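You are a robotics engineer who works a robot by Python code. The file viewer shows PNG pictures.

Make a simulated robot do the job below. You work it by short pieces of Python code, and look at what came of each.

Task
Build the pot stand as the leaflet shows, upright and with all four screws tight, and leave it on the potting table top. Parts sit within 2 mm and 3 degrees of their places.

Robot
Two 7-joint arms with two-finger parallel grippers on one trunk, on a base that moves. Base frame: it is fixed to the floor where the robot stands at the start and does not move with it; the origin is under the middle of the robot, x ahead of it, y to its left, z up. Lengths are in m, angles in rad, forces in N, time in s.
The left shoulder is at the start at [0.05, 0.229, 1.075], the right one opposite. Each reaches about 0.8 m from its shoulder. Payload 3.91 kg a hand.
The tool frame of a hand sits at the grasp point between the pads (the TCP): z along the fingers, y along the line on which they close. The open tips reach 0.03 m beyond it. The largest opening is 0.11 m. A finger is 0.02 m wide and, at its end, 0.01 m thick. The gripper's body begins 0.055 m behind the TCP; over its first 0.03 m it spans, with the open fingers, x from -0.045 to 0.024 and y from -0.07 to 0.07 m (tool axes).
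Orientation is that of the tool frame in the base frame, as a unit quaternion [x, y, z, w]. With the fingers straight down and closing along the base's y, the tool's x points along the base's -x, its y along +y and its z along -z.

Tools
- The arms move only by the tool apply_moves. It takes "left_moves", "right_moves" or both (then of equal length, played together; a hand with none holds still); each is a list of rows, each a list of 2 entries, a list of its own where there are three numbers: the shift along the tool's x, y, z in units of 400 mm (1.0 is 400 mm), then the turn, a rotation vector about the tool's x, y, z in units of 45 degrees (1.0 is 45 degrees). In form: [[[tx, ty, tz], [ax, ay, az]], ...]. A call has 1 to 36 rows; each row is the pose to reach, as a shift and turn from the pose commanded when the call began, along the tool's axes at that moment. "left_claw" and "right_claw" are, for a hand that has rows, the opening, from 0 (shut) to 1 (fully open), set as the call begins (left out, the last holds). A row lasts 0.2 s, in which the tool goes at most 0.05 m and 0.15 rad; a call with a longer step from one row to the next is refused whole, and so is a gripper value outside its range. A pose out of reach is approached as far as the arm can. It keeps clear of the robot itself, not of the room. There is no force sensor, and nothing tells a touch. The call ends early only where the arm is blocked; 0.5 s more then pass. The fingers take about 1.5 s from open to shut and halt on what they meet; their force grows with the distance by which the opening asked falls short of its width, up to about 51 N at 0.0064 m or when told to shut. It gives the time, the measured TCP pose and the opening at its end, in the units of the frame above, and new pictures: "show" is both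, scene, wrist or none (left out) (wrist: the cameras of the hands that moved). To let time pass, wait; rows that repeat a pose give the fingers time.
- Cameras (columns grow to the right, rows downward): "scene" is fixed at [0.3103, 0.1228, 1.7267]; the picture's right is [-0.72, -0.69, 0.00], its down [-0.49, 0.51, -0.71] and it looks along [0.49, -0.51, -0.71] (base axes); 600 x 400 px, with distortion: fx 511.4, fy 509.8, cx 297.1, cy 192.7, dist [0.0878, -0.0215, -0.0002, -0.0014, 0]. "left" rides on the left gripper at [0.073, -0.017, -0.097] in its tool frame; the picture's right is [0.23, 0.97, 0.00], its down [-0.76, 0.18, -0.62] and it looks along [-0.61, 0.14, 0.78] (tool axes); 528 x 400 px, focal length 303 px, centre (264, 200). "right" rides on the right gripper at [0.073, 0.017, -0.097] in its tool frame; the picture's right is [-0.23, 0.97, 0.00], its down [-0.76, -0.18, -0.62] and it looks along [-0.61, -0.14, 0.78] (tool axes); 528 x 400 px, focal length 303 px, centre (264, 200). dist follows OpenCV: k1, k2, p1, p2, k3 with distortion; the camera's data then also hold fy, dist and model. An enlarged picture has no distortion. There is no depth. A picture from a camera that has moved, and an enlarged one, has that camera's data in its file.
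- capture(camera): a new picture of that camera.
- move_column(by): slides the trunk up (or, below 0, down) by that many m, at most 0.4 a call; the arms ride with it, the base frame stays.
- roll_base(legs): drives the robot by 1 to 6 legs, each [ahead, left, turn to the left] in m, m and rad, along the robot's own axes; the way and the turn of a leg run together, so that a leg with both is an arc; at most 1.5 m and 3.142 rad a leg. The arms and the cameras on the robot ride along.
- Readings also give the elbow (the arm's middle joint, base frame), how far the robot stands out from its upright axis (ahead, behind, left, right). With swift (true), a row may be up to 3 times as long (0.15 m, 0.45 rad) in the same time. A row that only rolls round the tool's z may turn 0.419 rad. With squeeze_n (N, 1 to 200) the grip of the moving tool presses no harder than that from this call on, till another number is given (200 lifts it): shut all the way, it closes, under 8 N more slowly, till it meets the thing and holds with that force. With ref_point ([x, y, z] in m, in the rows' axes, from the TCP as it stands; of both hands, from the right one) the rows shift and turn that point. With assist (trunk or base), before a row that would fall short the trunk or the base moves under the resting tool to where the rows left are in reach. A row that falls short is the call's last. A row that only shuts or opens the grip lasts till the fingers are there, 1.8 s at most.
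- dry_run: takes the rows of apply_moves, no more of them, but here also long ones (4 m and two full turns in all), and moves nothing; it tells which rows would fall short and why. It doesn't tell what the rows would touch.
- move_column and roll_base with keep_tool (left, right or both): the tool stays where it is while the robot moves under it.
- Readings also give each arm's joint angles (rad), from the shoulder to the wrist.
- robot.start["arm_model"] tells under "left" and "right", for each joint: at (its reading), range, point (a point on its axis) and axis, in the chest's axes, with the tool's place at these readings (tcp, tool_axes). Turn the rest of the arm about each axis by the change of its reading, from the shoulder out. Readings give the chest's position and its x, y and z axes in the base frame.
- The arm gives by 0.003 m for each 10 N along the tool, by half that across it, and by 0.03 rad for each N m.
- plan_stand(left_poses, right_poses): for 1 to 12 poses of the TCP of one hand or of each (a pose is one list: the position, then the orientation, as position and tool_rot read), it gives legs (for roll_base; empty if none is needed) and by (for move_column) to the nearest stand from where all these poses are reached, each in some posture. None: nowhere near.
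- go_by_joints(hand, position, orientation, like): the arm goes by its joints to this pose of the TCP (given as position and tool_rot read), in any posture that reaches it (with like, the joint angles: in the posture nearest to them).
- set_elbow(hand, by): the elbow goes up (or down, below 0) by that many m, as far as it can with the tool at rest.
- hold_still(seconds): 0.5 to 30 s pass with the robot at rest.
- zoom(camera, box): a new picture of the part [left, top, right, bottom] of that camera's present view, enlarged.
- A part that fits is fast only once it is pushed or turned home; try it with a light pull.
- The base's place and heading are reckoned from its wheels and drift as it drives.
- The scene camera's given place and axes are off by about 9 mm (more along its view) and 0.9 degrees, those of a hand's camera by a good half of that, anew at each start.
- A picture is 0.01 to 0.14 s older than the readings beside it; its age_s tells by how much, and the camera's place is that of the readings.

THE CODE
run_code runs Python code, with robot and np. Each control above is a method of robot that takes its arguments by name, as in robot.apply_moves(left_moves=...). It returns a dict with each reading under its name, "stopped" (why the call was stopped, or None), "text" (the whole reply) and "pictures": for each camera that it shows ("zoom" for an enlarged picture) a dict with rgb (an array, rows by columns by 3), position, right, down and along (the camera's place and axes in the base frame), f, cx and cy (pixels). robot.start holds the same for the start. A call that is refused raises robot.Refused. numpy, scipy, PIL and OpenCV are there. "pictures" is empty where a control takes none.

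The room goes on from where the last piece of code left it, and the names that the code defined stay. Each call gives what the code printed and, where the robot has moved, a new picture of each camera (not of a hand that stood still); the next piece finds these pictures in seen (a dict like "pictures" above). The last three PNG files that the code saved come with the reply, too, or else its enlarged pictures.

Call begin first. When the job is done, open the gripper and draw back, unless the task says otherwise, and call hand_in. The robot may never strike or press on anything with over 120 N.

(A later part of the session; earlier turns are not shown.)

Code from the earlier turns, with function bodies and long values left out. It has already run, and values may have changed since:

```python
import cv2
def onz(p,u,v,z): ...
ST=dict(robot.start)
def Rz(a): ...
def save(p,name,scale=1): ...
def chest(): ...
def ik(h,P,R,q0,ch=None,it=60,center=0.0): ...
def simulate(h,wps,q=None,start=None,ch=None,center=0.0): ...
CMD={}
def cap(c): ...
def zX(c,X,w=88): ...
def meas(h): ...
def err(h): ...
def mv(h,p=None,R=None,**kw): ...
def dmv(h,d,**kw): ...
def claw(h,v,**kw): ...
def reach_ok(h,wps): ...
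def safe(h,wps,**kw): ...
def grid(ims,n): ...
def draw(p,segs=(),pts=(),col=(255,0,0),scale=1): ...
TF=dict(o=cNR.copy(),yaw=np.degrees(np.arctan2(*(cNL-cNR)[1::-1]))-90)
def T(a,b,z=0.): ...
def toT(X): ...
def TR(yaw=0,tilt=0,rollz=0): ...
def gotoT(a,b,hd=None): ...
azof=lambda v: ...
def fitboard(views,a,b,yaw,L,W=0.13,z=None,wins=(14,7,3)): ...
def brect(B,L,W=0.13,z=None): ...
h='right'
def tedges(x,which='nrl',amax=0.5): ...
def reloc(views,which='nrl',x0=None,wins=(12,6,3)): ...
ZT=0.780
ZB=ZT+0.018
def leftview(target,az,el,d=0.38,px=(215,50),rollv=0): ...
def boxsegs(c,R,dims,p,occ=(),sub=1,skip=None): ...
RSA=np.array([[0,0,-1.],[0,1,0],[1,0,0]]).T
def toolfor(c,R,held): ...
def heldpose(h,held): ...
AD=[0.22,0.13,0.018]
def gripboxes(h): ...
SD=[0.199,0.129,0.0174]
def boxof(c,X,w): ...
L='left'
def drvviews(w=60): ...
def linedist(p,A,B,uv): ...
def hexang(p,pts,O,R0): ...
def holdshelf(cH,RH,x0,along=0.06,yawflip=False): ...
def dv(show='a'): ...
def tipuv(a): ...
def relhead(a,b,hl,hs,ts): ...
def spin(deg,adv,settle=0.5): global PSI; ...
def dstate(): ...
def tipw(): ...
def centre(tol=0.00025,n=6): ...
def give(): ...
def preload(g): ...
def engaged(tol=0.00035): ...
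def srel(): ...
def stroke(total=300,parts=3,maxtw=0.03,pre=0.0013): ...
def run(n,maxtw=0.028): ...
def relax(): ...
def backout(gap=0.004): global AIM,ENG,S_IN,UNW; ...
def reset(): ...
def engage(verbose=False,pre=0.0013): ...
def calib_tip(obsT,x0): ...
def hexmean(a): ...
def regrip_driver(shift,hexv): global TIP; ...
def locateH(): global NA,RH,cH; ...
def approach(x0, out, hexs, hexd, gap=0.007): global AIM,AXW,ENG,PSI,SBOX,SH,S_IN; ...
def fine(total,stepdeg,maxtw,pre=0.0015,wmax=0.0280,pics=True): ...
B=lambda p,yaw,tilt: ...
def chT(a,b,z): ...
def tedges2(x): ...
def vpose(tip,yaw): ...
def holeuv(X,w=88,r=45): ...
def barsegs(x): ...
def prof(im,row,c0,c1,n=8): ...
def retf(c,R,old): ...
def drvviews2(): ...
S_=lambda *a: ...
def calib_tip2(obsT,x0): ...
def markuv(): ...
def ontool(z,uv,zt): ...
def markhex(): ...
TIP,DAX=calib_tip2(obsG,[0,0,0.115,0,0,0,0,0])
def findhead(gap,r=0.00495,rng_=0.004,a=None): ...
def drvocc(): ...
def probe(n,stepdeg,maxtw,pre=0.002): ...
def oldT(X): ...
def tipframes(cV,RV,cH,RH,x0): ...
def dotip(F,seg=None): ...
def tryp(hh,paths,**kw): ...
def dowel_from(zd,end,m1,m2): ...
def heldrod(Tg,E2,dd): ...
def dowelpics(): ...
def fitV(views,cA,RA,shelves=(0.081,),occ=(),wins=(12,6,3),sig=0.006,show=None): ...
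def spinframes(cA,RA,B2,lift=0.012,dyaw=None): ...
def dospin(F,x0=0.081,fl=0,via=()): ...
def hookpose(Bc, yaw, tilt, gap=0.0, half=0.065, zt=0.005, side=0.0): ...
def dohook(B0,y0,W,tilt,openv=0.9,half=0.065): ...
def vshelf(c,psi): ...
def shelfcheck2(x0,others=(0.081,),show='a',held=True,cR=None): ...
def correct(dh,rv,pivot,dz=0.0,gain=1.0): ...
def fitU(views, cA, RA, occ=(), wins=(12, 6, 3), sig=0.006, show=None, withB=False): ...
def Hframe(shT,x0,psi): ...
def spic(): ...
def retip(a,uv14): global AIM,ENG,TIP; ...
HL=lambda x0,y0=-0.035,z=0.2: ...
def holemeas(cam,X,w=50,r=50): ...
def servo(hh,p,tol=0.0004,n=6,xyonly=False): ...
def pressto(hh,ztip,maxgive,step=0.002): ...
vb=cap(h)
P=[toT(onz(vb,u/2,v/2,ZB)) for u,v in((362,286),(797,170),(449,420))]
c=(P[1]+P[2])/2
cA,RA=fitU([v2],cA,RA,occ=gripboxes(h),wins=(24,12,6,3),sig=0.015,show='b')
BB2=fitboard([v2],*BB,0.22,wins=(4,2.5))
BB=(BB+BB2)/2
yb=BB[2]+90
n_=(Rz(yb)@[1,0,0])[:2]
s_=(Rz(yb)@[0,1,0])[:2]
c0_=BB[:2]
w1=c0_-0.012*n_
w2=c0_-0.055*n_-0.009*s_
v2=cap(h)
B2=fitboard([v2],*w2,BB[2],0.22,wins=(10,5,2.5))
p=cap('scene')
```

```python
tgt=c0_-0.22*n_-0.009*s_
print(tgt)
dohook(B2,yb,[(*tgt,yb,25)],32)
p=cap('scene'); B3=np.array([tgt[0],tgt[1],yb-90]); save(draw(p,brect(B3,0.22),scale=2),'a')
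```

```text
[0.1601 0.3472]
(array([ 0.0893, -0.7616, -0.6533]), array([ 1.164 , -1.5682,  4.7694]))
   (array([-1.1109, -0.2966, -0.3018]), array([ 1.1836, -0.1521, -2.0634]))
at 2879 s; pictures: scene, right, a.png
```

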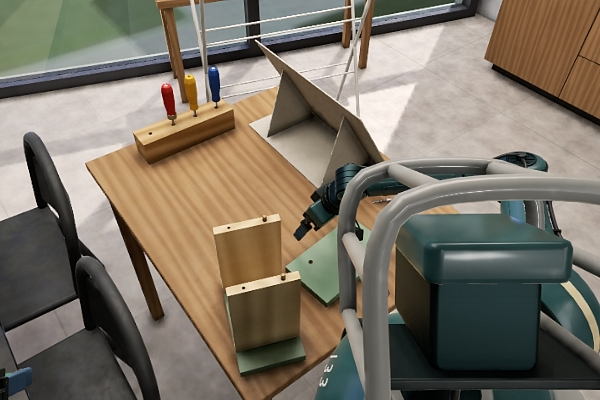

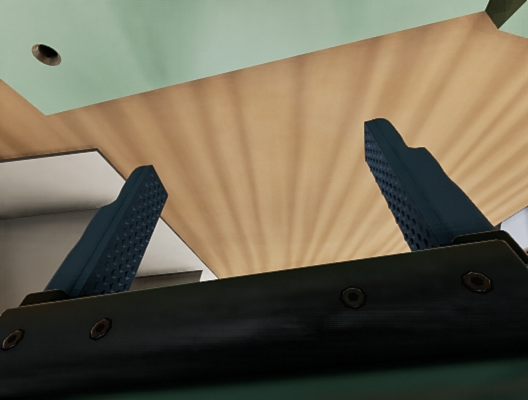

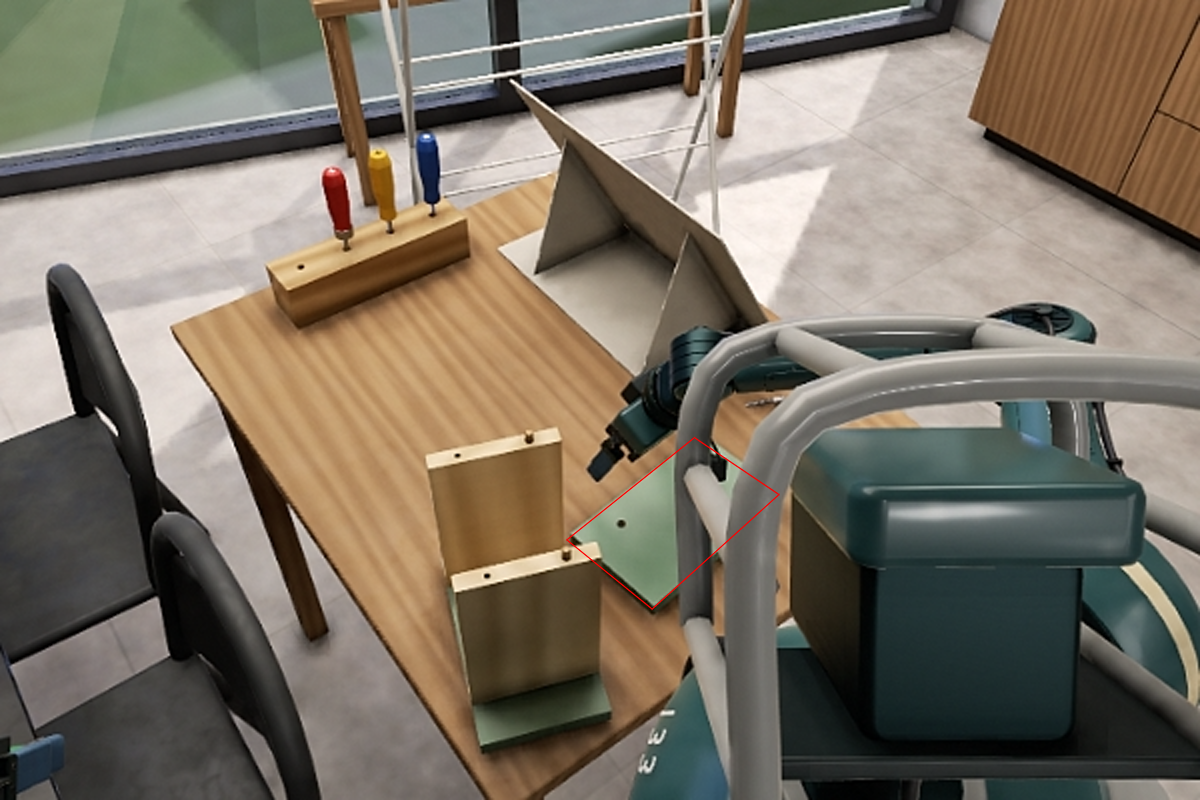

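```python
safe(h,[(T(0.12,0.35,0.24),TR(5,0))])
r=gotoT(-0.45,0.58)
ps=cap('scene'); pr=cap('right')
print(toT(meas(h)[0]), toT(meas(L)[0]), chest()[0])
save(np.hstack([draw(ps,tedges([TF['o'][0],TF['o'][1],np.radians(TF['yaw'])],'nrl')+brect(B3,0.22),scale=1.5),draw(pr,tedges([TF['o'][0],TF['o'][1],np.radians(TF['yaw'])],'nrl')+brect(B3,0.22),scale=1.5)]),'a')
```

```text
[-0.0367  0.3232  0.2393] [-0.0818  0.9642  0.3543] [ 0.1457 -0.1194  1.1468]
at 2883 s; pictures: scene, right, left, a.png
```

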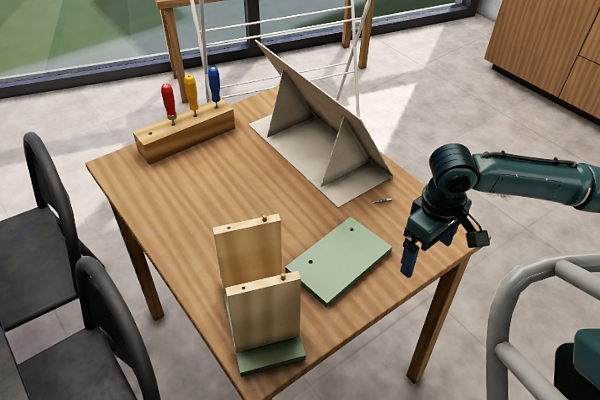

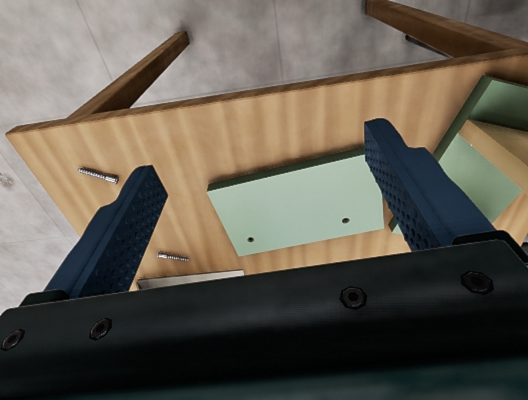

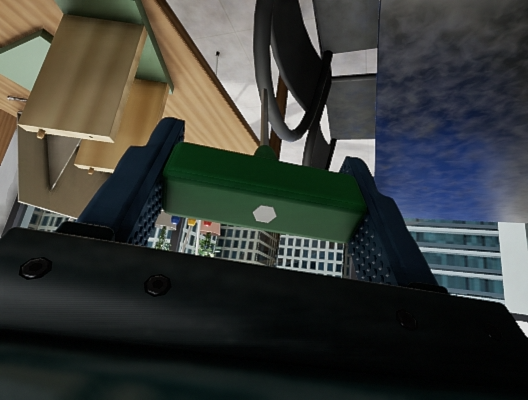

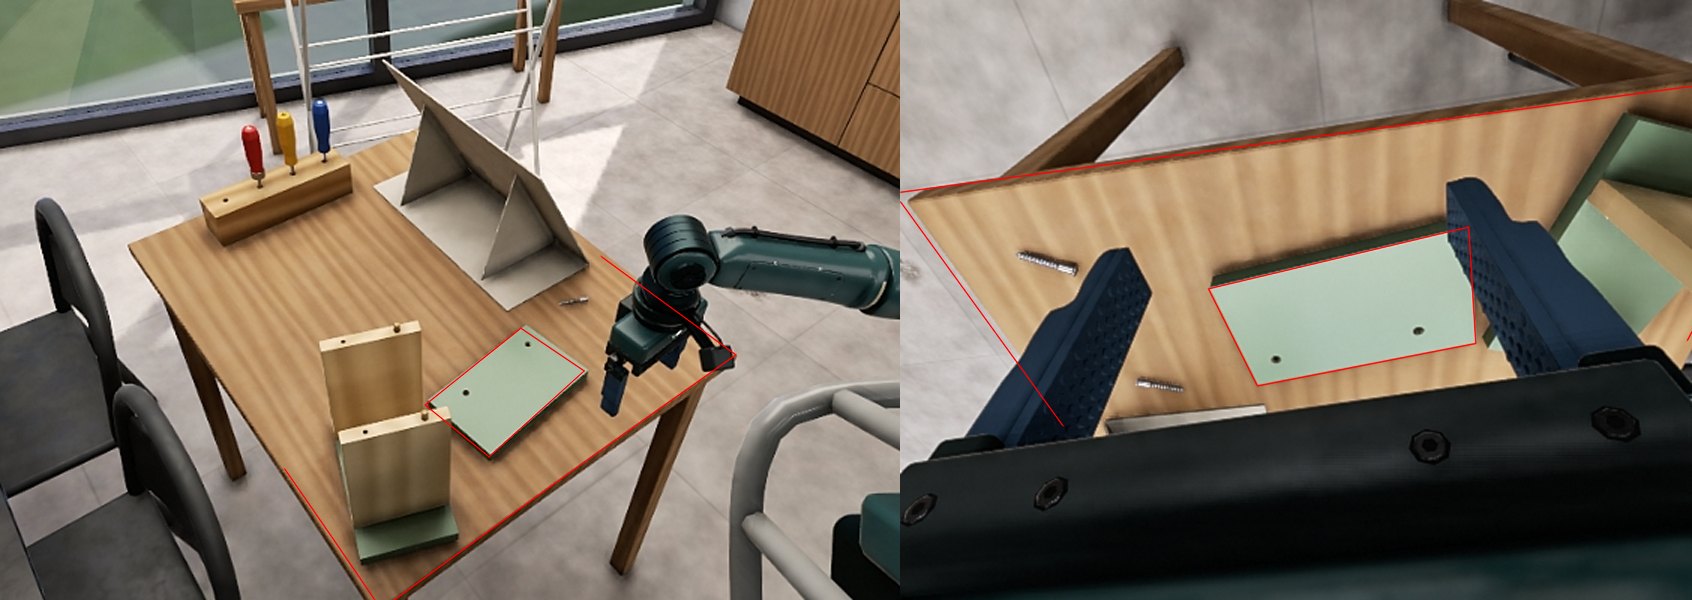

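```python
vs=[]
for p_,R_ in [(T(0.12,0.22,0.25),TR(5,8)),(T(0.10,0.36,0.28),TR(-10,10))]:
    safe(h,[(p_,R_)]); vs.append(cap('right'))
x0=[TF['o'][0],TF['o'][1],np.radians(TF['yaw'])]
save(np.hstack([draw(v,tedges(x0,'nrl')+brect(B3,0.22),scale=1.5) for v in vs]),'a')
```

```text
at 2887 s; pictures: scene, right, a.png
```

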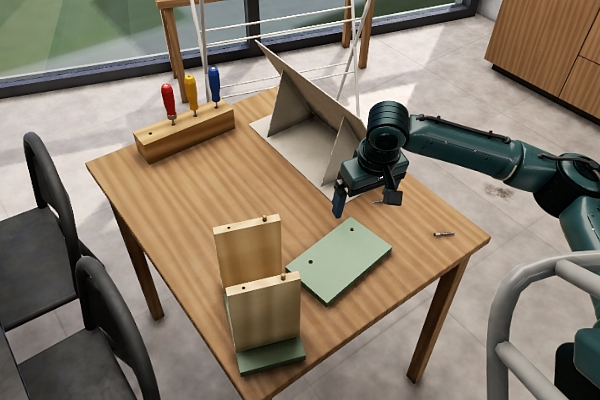

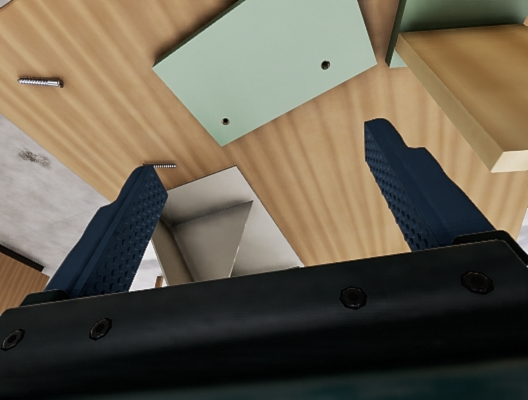

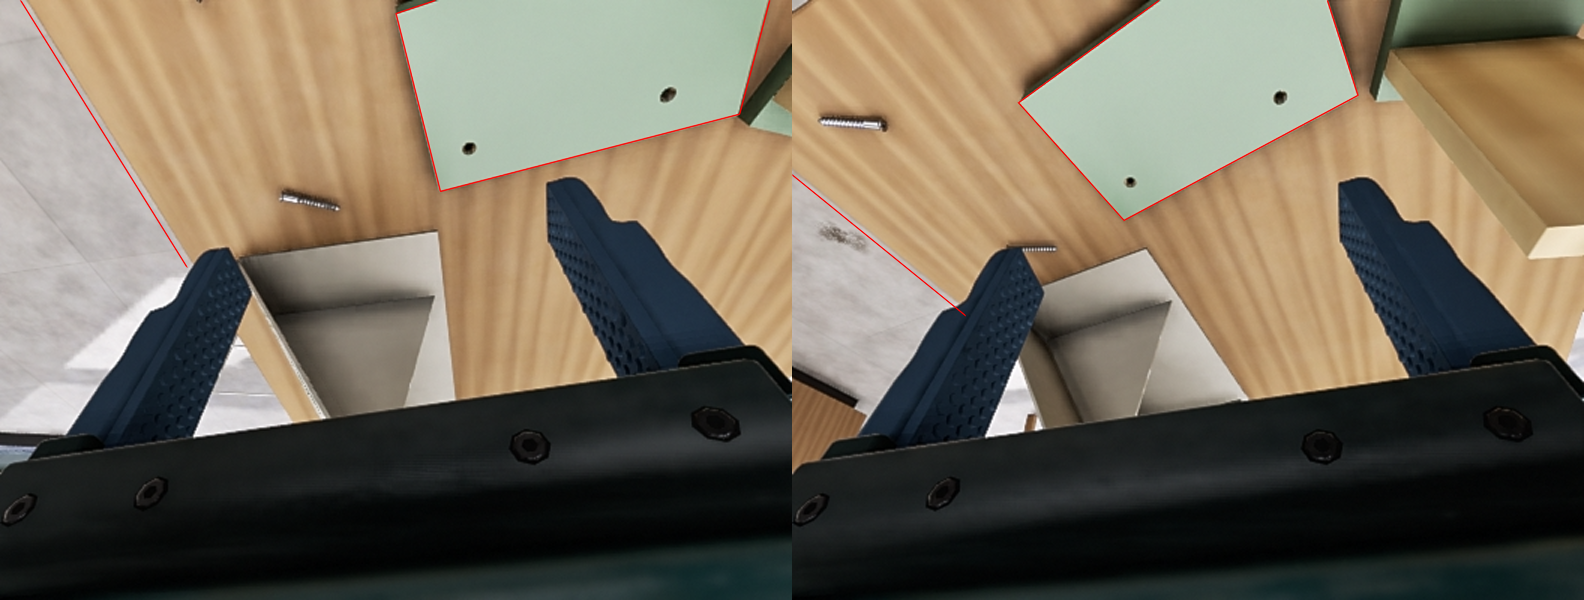

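```python
for p_,R_ in [(T(0.06,0.16,0.27),TR(5,-12)),(T(0.06,0.36,0.29),TR(15,-12))]:
    safe(h,[(p_,R_)]); vs.append(cap('right'))
old=dict(TF); old['o']=TF['o'].copy()
XB=T(B3[0],B3[1]); yawB=TF['yaw']+B3[2]
x=reloc(vs,'nr',wins=(14,7,3))
t_=toT(XB); B3=fitboard(vs,t_[0],t_[1],yawB-TF['yaw'],0.22,wins=(6,3)); print(B3)
save(grid([draw(v,tedges(x,'nrl')+brect(B3,0.22),scale=1.3) for v in vs],2),'a')
```

```text
fit n 296 med 0.45 inl 0.81
reloc shift [0.0077 0.0018] 0.6957615291714241
fit n 286 med 0.14 inl 1.0
[  0.157    0.3418 -82.4707]
at 2891 s; pictures: scene, right, a.png
```

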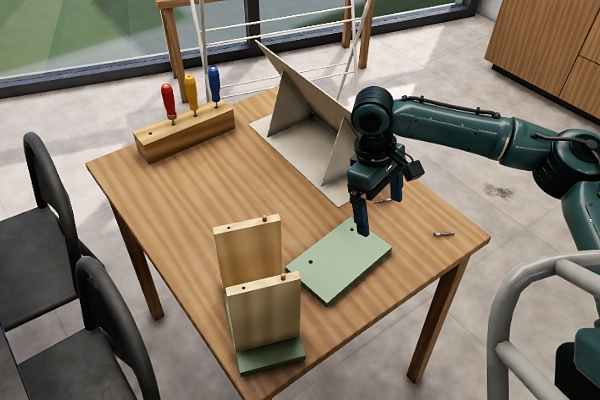

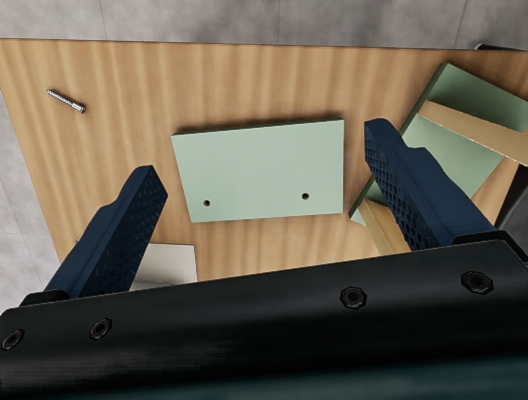

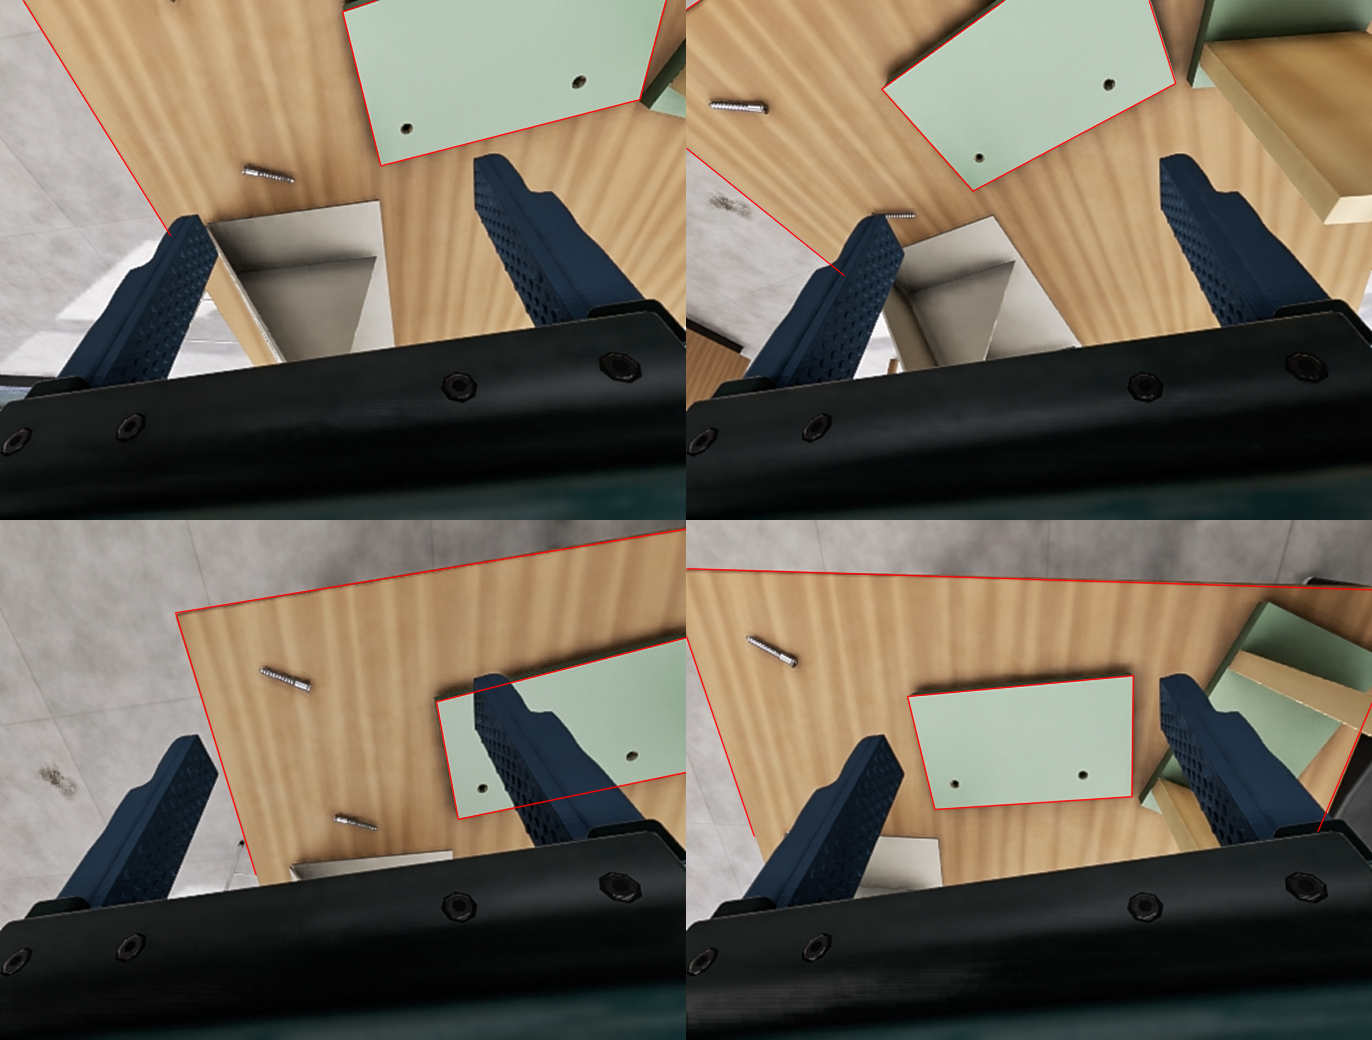

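```python
cA,RA=fitU(vs[1:2]+vs[3:4],cA,RA,show='b'); print(azof(Rz(-TF['yaw'])@RA[:,0]))
safe(h,[(T(0.15,0.34,0.2),TR(7,15))])
dohook(B3,B3[2]+90,[(0.09,0.335,2,18),(0.018,0.335,0,12)],25)
safe(h,[(T(0.06,0.34,0.24),TR(5,-8))]); v=cap('right')
B4=fitboard([v],0.018,0.335,-90,0.22,wins=(8,4)); print(B4)
save(draw(v,tedges(x,'nrl')+brect(B4,0.22),scale=1.5),'a')
```

```text
fitU n 514 med 0.37 inl 0.87 moved [0.4 0.8 0. ] -0.15 dz -1.1 at [0.1375 0.5712 0.018 ]
-20.048230689520135
(array([ 1.9594, -2.1442,  0.8536]), array([-3.017 , -5.4785, -4.1331]))
   (array([ 0.1997, -1.5604,  0.5829]), array([ 0.6169, -2.2169, -2.6194]))
   (array([ 1.5441, -0.113 , -0.3538]), array([ 1.1711, -4.8611, -0.2418]))
fit n 57 med 0.06 inl 1.0
[  0.0166   0.3372 -90.0085]
at 2908 s; pictures: scene, right, b.png, a.png
```

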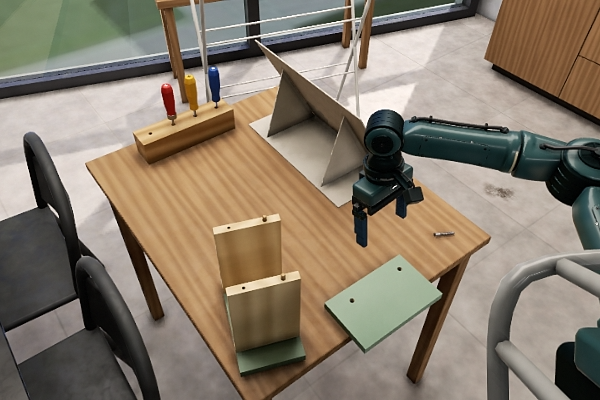

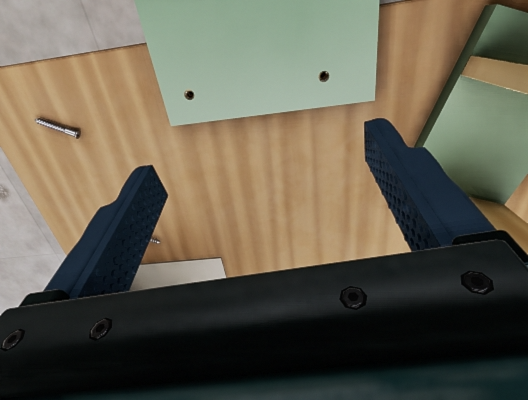

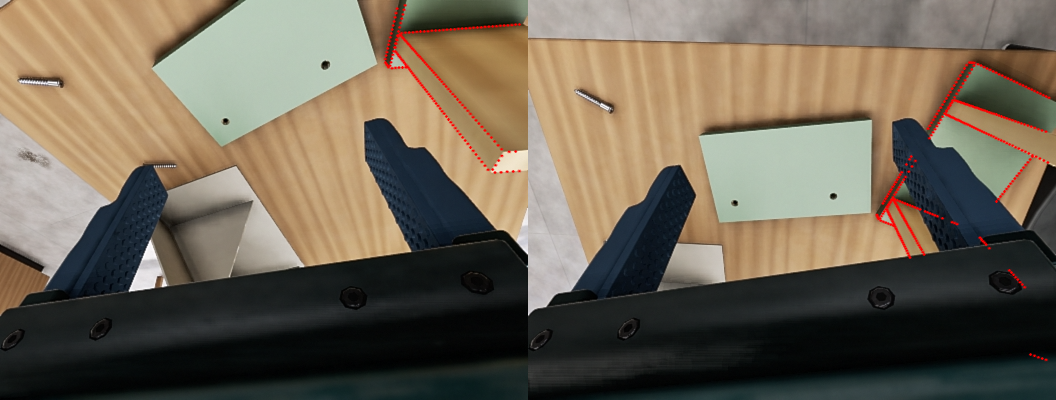

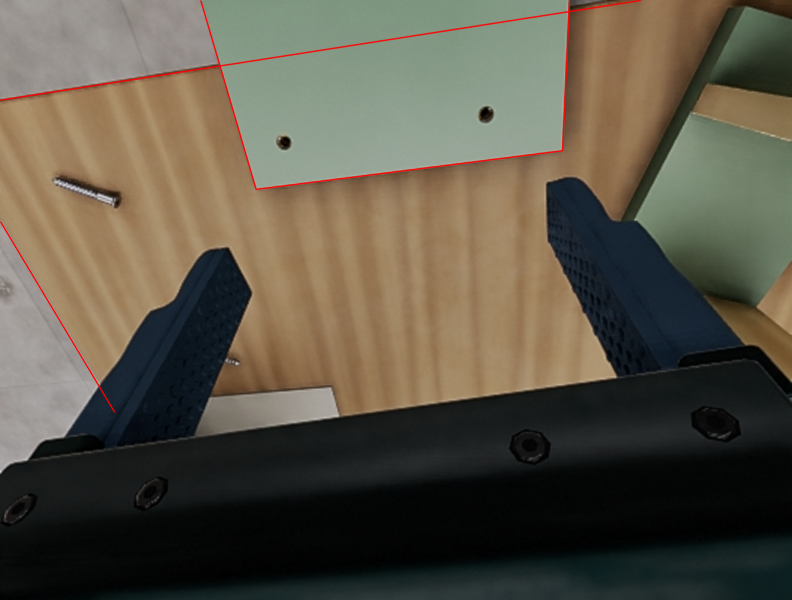

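```python
safe(h,[(T(0.10,0.34,0.26),TR(0,10))])
r=gotoT(-0.62,0.58)
safe(h,[(T(-0.0,0.34,0.22),TR(5,0))]); v1=cap('right')
safe(h,[(T(-0.03,0.24,0.22),TR(10,0))]); v2=cap('right')
XB=T(B4[0],B4[1]); yawB=TF['yaw']+B4[2]
B5=fitboard([v1,v2],*B4,0.22,wins=(14,7,3)); print(B5)
x0=[TF['o'][0],TF['o'][1],np.radians(TF['yaw'])]
save(np.hstack([draw(v,tedges(x0,'nrl')+brect(B5,0.22),scale=1.5) for v in (v1,v2)]),'a')
print(AD,SD,RSA)
```

```text
fit n 168 med 0.28 inl 0.99
[  0.017    0.3374 -89.9893]
[0.22, 0.13, 0.018] [0.199, 0.129, 0.0174] [[ 0.  0.  1.]
 [ 0.  1.  0.]
 [-1.  0.  0.]]
at 2914 s; pictures: scene, right, left, a.png
```

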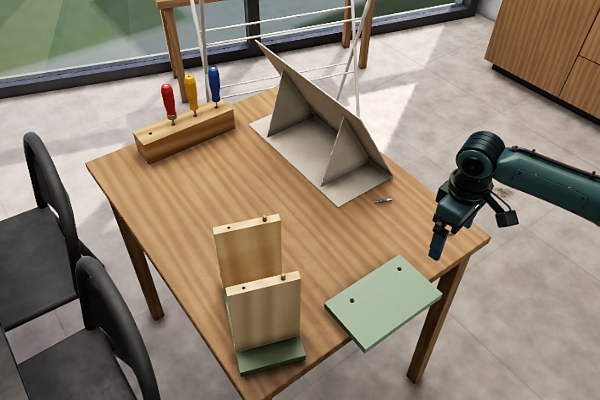

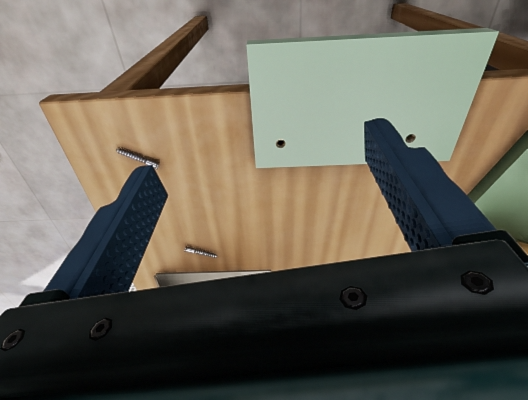

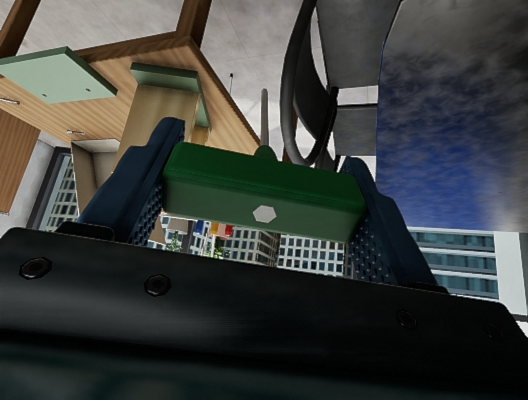

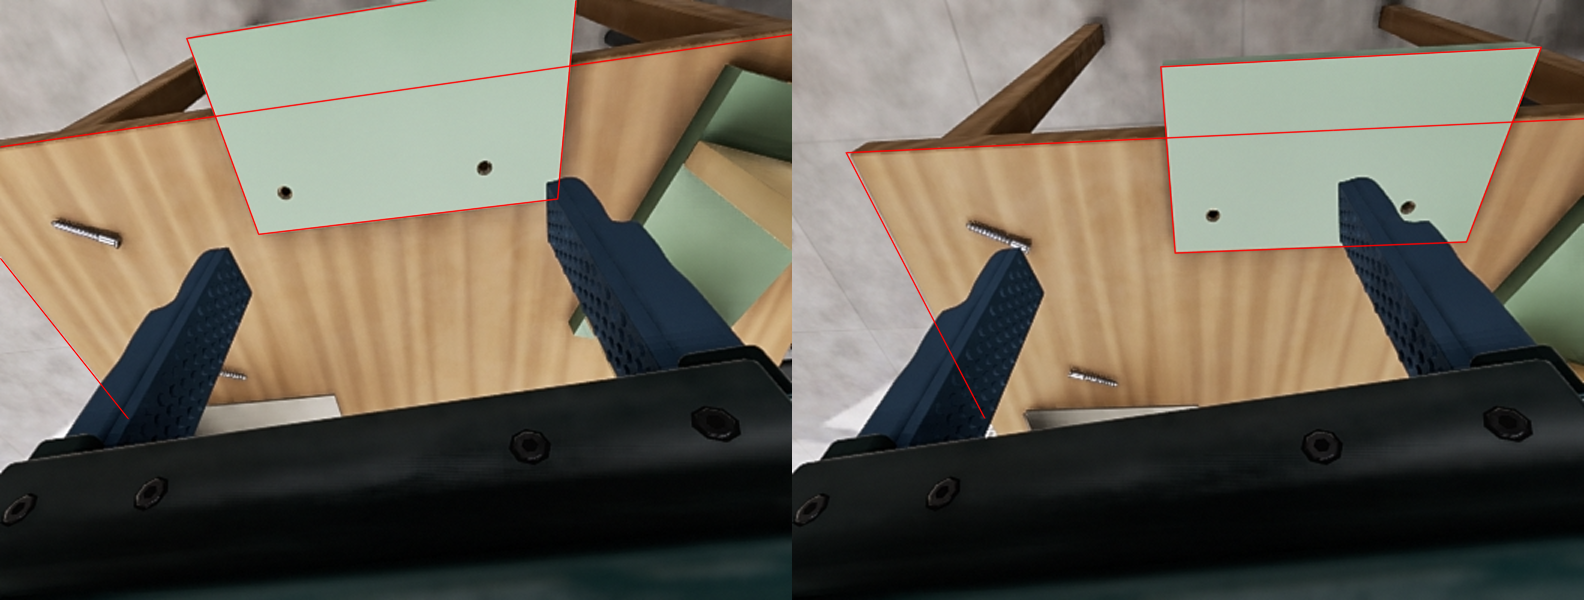

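```python
GX=0.02
RG=TR(B5[2]+90,90,-90); gp=T(B5[0]-0.065+0.011,B5[1]-GX,0.009)
pre=gp-RG[:,2]*0.07
w=[(T(-0.08,0.30,0.18),TR(0,45,-40)),(pre+[0,0,0.08],TR(0,80,-80)),(pre,RG),(gp,RG)]
print(reach_ok(h,w)); q,we,wm=simulate(h,w); print(q,we,wm)
# placement test from base (-0.43,0.6)
cB=cA+RA@[0,0,0.209]; Rp=RA@np.linalg.inv(Rz(TF['yaw']-90))@RG
pp=cB+RA@[GX,-0.054,0]
c,C=chest()
for da,db,dz in [(0.19,0.02,0),(0.19,0.02,0.08),(0.25,0.02,0.05),(0.25,0.08,0.05),(0.3,0.05,0.05),(0.19,-0.05,0.05)]:
    ch=(c+Rz(TF['yaw'])@[da,db,dz],C)
    q2,e,m=ik(h,pp+[0,0,0.02],Rp,q,ch=ch,it=80,center=0.1); print(da,db,dz,np.round(q2,2),round(e,4),round(m.min(),2))
```

```text
(True, 'every row is in reach')
[ 1.0636  0.692  -2.0733  1.3887 -0.8347 -1.1966  0.935 ] 2.1865074418065777e-09 0.4122038036518956
0.19 0.02 0 [ 1.71  0.75 -2.18  1.54 -2.26 -0.68  2.26] 0.0 0.39
0.19 0.02 0.08 [ 1.51  0.68 -2.15  1.4  -2.26 -0.78  2.16] 0.0 0.41
0.25 0.02 0.05 [ 1.56  0.86 -2.12  1.73 -2.22 -0.62  2.03] 0.0 0.44
0.25 0.08 0.05 [ 1.61  0.98 -2.19  1.69 -2.39 -0.74  2.18] 0.0 0.38
0.3 0.05 0.05 [ 1.55  1.05 -2.13  1.91 -2.31 -0.6   2.  ] 0.0 0.43
0.19 -0.05 0.05 [ 1.54  0.58 -2.09  1.46 -2.12 -0.62  2.06] 0.0 0.47
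at 2914 s; pictures: scene
```

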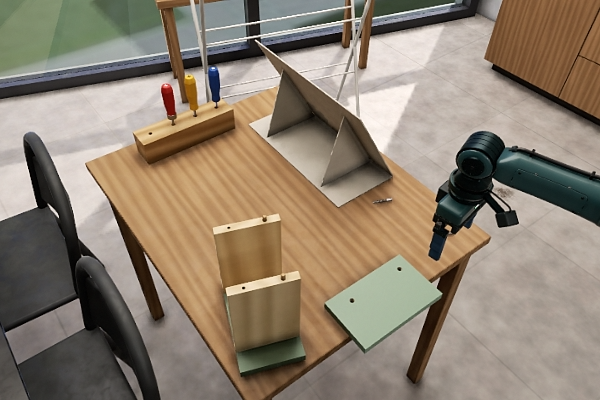

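```python
safe(h,w[:3],claw=0.45); print(servo(h,pre),err(h))
v=cap('right'); RB=Rz(TF['yaw']+B5[2]); cBb=T(B5[0],B5[1],0.009)
save(draw(v,boxsegs(cBb,RB,AD,v)+tedges(x0,'n'),scale=2),'a')
```

```text
[-0.2  0.1 -0.1] (array([ 0.581 , -0.9402,  0.0498]), array([-2.6059,  0.3951,  5.8283]))
at 2924 s; pictures: scene, right, a.png
```

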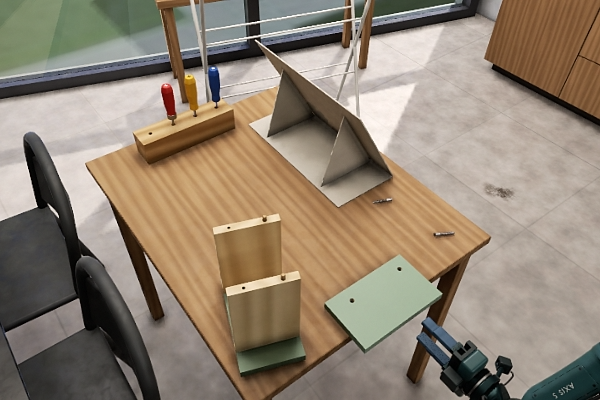

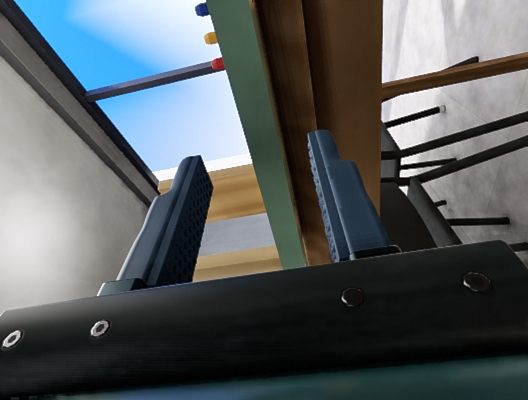

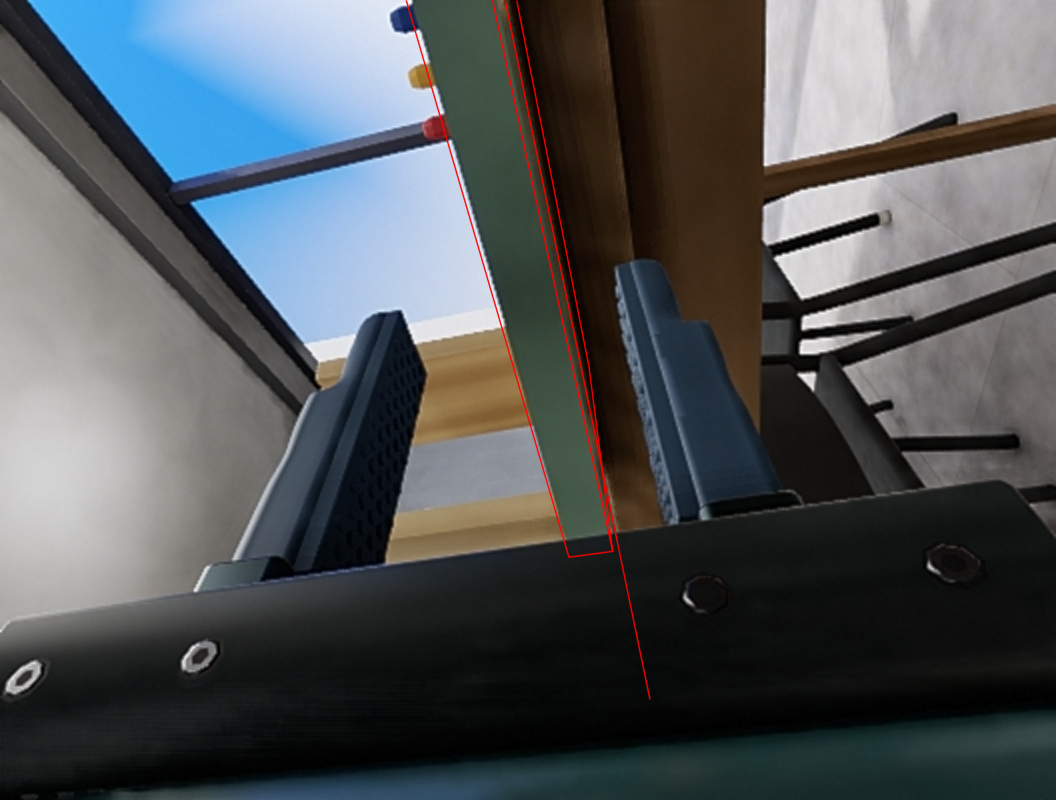

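```python
gp2=gp+[0,0,-0.001]
mv(h,CMD[h][0]+(gp2-pre),step=0.015); print(servo(h,gp2),err(h))
print(claw(h,0.0,squeeze_n=200),err(h))
pm,Rm=meas(h); HELD=(Rm.T@(cBb+[0,0,-0.001]-pm),Rm.T@RB); print(HELD)
dmv(h,[0,0,0.01],step=0.005); print(err(h)); dmv(h,[0,0,0.05],step=0.015); print(err(h),ST[h+'_grip_width'])
v=cap('right'); c_,R_=heldpose(h,HELD); save(draw(v,boxsegs(c_,R_,AD,v),scale=2),'a')
```

```text
[-0.8 -0.   0.8] (array([0.2886, 0.0663, 0.6653]), array([-3.451 ,  0.37  ,  6.1183]))
0.0176 (array([ 0.2616, -0.0421,  0.665 ]), array([-3.4753,  0.4065,  6.0237]))
(array([-0.0199,  0.0007,  0.0549]), array([[ 1.    ,  0.006 ,  0.0035],
       [ 0.0035,  0.0001, -1.    ],
       [-0.006 ,  1.    ,  0.    ]]))
(array([ 0.5981,  0.286 , -0.5741]), array([-4.5172,  7.1396,  4.9329]))
(array([ 1.4318, -1.1508,  0.2265]), array([-4.7858,  0.7282,  5.8074])) 0.0176
at 2937 s; pictures: scene, right, a.png
```

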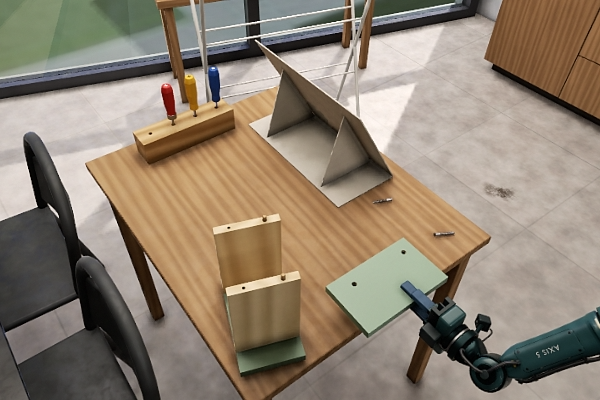

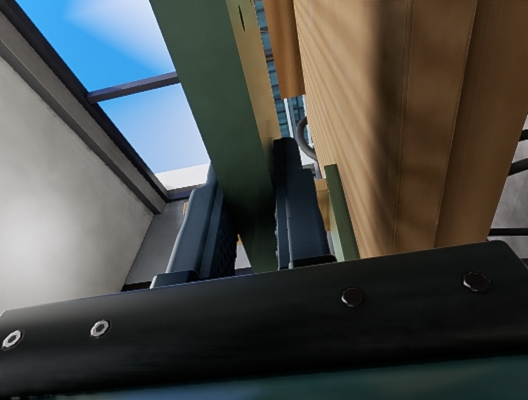

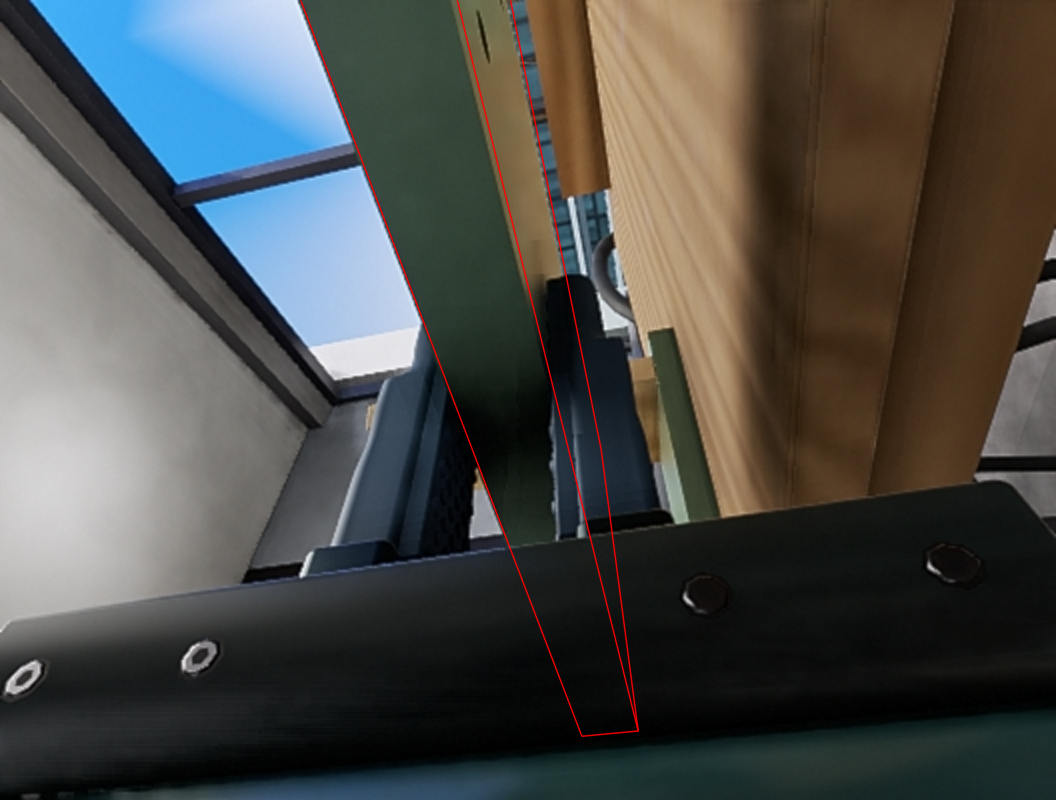

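```python
safe(h,[(T(-0.08,0.30,0.16),RG),(T(-0.10,0.28,0.29),TR(20,90,-90))],step=0.03)
r=gotoT(-0.40,0.58)
print(toT(meas(h)[0]),ST[h+'_grip_width'],ST[h+'_joint angles'])
cB=cA+RA@[0,0,0.209]
pt,Rt=toolfor(cB+[0,0,0.045],RA,HELD); print(toT(pt))
w=[(T(0.10,0.42,0.29),TR(50,90,-90)),(pt,Rt)]
print(reach_ok(h,w),simulate(h,w))
```

```text
[0.1219 0.2824 0.2884] 0.0176 [1.59, 1.463, -1.897, 2.142, -0.759, -0.445, 0.639]
[0.1377 0.5128 0.2728]
(True, 'every row is in reach') (array([ 1.6934,  0.8252, -2.0626,  1.7089, -2.3001, -0.5387,  2.2516]), np.float64(5.303203473666488e-07), np.float64(0.36946755027012435))
at 2942 s; pictures: scene, right, left
```

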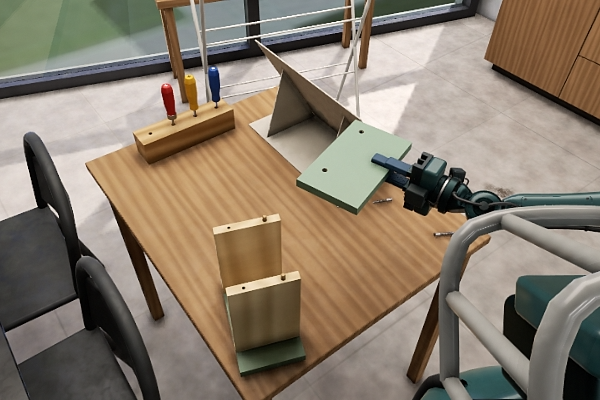

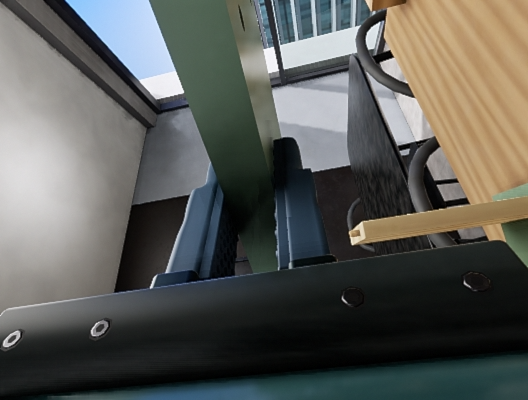

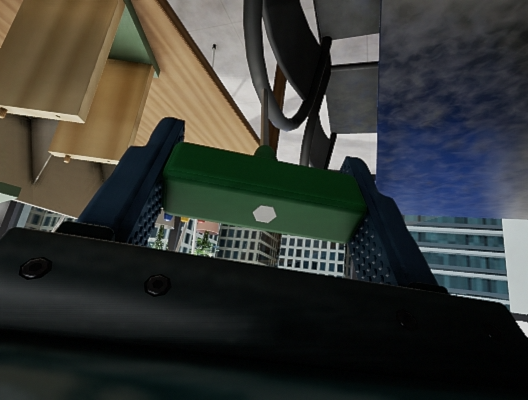

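```python
safe(h,w,step=0.025,astep=0.08); print(err(h),ST[h+'_joint angles'])
Xd=[cA+RA@[x,-0.035,0.2+0.01] for x in (0.081,-0.059)]
for az,el,d,tgt in [(-20,10,0.30,Xd[1]),(-10,8,0.30,Xd[1]),(10,8,0.3,Xd[1]),(25,8,0.3,Xd[1]),(-50,8,0.3,Xd[1]),(-75,10,0.33,Xd[1])]:
    for px in [(215,50),(150,70),(330,60)]:
        p_,R_=leftview(tgt,az,el,d,px); ok,t=reach_ok(L,[(p_,R_)]); q,we,wm=simulate(L,[(p_,R_)])
        print(az,el,px,ok,np.round(toT(p_),3),'tip',np.round(toT(p_+R_@TIP),3),round(we,4),round(wm,2))
```

```text
(array([-1.1644, -0.1532,  2.5105]), array([-3.4907, -0.6832, -3.3476])) [1.737, 0.82, -2.105, 1.721, -2.251, -0.546, 2.225]
-20 10 (215, 50) False [-0.091  0.638  0.312] tip [0.013 0.616 0.265] 0.203 0.0
-20 10 (150, 70) False [-0.087  0.662  0.302] tip [0.015 0.658 0.247] 0.1803 0.0
-20 10 (330, 60) False [-0.107  0.595  0.308] tip [-0.017  0.542  0.258] 0.1957 0.0
-10 8 (215, 50) False [-0.105  0.609  0.305] tip [0.002 0.605 0.263] 0.2844 0.0
-10 8 (150, 70) False [-0.105  0.633  0.295] tip [-0.002  0.647  0.244] 0.2652 0.0
-10 8 (330, 60) False [-0.113  0.564  0.302] tip [-0.013  0.528  0.255] 0.3093 0.0
10 8 (215, 50) False [-0.112  0.546  0.305] tip [-0.009  0.579  0.263] 0.4012 0.0
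10 8 (150, 70) False [-0.12   0.569  0.295] tip [-0.028  0.617  0.244] 0.3535 0.0
10 8 (330, 60) False [-0.104  0.501  0.302] tip [0.002 0.501 0.255] 0.4314 0.0
25 8 (215, 50) False [-0.103  0.5    0.305] tip [-0.012  0.558  0.263] 0.4384 0.0
25 8 (150, 70) False [-0.116  0.519  0.295] tip [-0.04   0.59   0.244] 0.3877 0.0
25 8 (330, 60) False [-0.083  0.458  0.302] tip [0.019 0.485 0.255] 0.5035 0.0
-50 8 (215, 50) False [-0.032  0.71   0.305] tip [0.048 0.638 0.263] 0.0798 0.0
-50 8 (150, 70) False [-0.016  0.728  0.295] tip [0.072 0.673 0.244] 0.076 0.0
-50 8 (330, 60) False [-0.067  0.681  0.302] tip [-0.014  0.589  0.255] 0.0584 0.0
-75 10 (215, 50) True [0.035 0.765 0.317] tip [0.076 0.667 0.271] 0.0 0.12
-75 10 (150, 70) True [0.057 0.775 0.307] tip [0.113 0.689 0.252] 0.0 0.34
-75 10 (330, 60) True [-0.009  0.753  0.313] tip [-0.001  0.649  0.263] 0.0031 0.0
at 2946 s; pictures: scene, right
```

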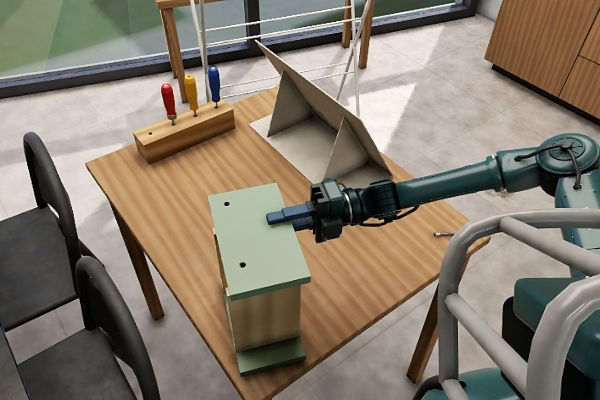

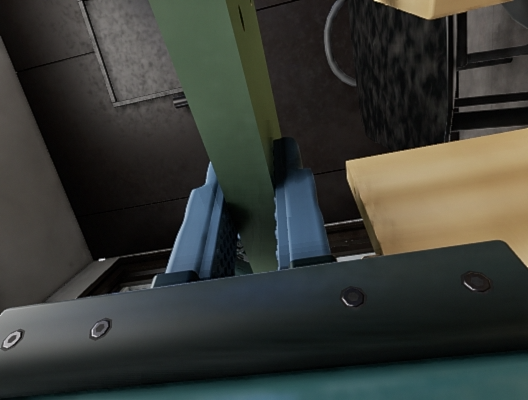

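```python
Xm=cA+RA@[0.011,-0.02,0.215]
for az in [-45,-60,-75,-95,-115,-135]:
    for el,d in [(0,0.36),(12,0.36)]:
        for px,rl in [((170,60),0),((200,55),20),((200,55),-20)]:
            p_,R_=leftview(Xm,az,el,d,px,rl); ok,t=reach_ok(L,[(p_,R_)]); q,we,wm=simulate(L,[(p_,R_)])
            if ok: print(az,el,px,rl,np.round(toT(p_),3),'tipA',np.round(RA.T@(p_+R_@TIP-cA),3),round(we,4),round(wm,2))
```

```text
-45 12 (200, 55) -20 [0.002 0.745 0.322] tipA [-0.092  0.081  0.247] 0.0 0.02
-60 0 (170, 60) 0 [0.046 0.785 0.279] tipA [-0.059  0.121  0.228] 0.0 0.22
-60 0 (200, 55) 20 [0.022 0.769 0.288] tipA [-0.074  0.097  0.248] 0.0 0.11
-60 0 (200, 55) -20 [0.051 0.786 0.271] tipA [-0.066  0.107  0.218] 0.0004 0.0
-60 12 (170, 60) 0 [0.054 0.772 0.33 ] tipA [-0.055  0.117  0.257] 0.0 0.26
-60 12 (200, 55) 20 [0.03  0.755 0.339] tipA [-0.066  0.09   0.277] 0.0 0.15
-60 12 (200, 55) -20 [0.057 0.774 0.322] tipA [-0.063  0.104  0.247] 0.0 0.36
-75 0 (170, 60) 0 [0.111 0.802 0.279] tipA [-0.02   0.134  0.228] 0.0844 0.0
-75 0 (200, 55) 20 [0.083 0.792 0.288] tipA [-0.041  0.115  0.248] 0.1334 0.0
-75 0 (200, 55) -20 [0.115 0.801 0.271] tipA [-0.03   0.122  0.218] 0.107 0.0
-75 12 (170, 60) 0 [0.115 0.787 0.33 ] tipA [-0.017  0.13   0.257] 0.0 0.22
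-75 12 (200, 55) 20 [0.087 0.776 0.339] tipA [-0.035  0.106  0.277] 0.0 0.18
-75 12 (200, 55) -20 [0.119 0.788 0.322] tipA [-0.028  0.119  0.247] 0.0 0.03
-95 0 (170, 60) 0 [0.199 0.797 0.279] tipA [0.034 0.136 0.228] 0.1872 0.0
-95 0 (200, 55) 20 [0.17  0.798 0.288] tipA [0.008 0.124 0.248] 0.196 0.0
-95 0 (200, 55) -20 [0.203 0.795 0.271] tipA [0.021 0.128 0.218] 0.2068 0.0
-95 12 (170, 60) 0 [0.198 0.782 0.33 ] tipA [0.036 0.13  0.257] 0.0656 0.0
-95 12 (200, 55) 20 [0.168 0.781 0.339] tipA [0.011 0.115 0.277] 0.0728 0.0
-95 12 (200, 55) -20 [0.202 0.782 0.322] tipA [0.022 0.124 0.247] 0.1026 0.0
at 2946 s; pictures: scene
```

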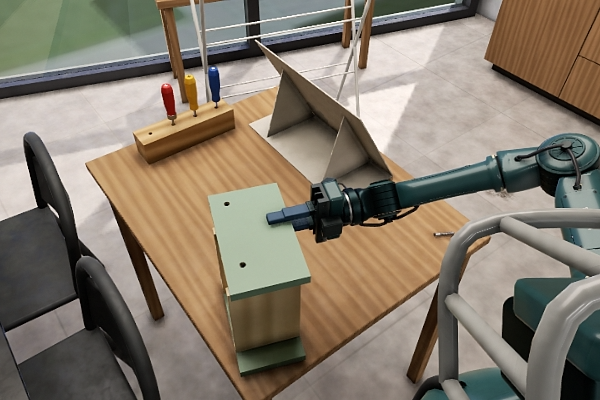

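```python
LP0=(CMD[L][0].copy(),CMD[L][1].copy())
pv1=leftview(Xm,-58,0,0.38,(170,60),0)
safe(L,[(pv1[0]+[0,0,0.04]-pv1[1][:,2]*0.04,pv1[1]),pv1]); print(ST['left_elbow'] if 'left_elbow' in ST else '', err(h))
def Uparts(c,R): return [(c+R@[0,0,-0.009],R,AD),(c+R@[0.081,0,0.1],R@RSA,SD),(c+R@[-0.059,0,0.1],R@RSA,SD)]
def ovl(v,cB_,RB_,scale=1):
    s=sum([boxsegs(*o,v) for o in Uparts(cA,RA)[1:]],[])
    im=draw(v,s,scale=scale); 
    v2=dict(v); 
    if scale!=1:
        im2=draw(v,boxsegs(cB_,RB_,AD,v),pts=[cB_+RB_@[x,-0.035,-0.009] for x in(0.081,-0.059)],col=(0,0,255),scale=scale); base=draw(v,scale=scale); m=(im2!=base).any(2); im[m]=im2[m]
        return im
    v2['rgb']=im
    return draw(v2,boxsegs(cB_,RB_,AD,v),pts=[cB_+RB_@[x,-0.035,-0.009] for x in(0.081,-0.059)],col=(0,0,255))
va=cap(L); za=zX(L,Xm+[0,0,0.02],200); cB_,RB_=heldpose(h,HELD)
save(np.hstack([ovl(va,cB_,RB_,1.5),cv2.resize(ovl(za,cB_,RB_),(792,600))]),'a'); save(za,'b')
```

```text
[0.3203, 0.379, 1.036] (array([-0.797 , -0.3192,  2.5401]), array([-2.2618,  0.3501, -3.4855]))
at 2948 s; pictures: scene, left, a.png, b.png
```

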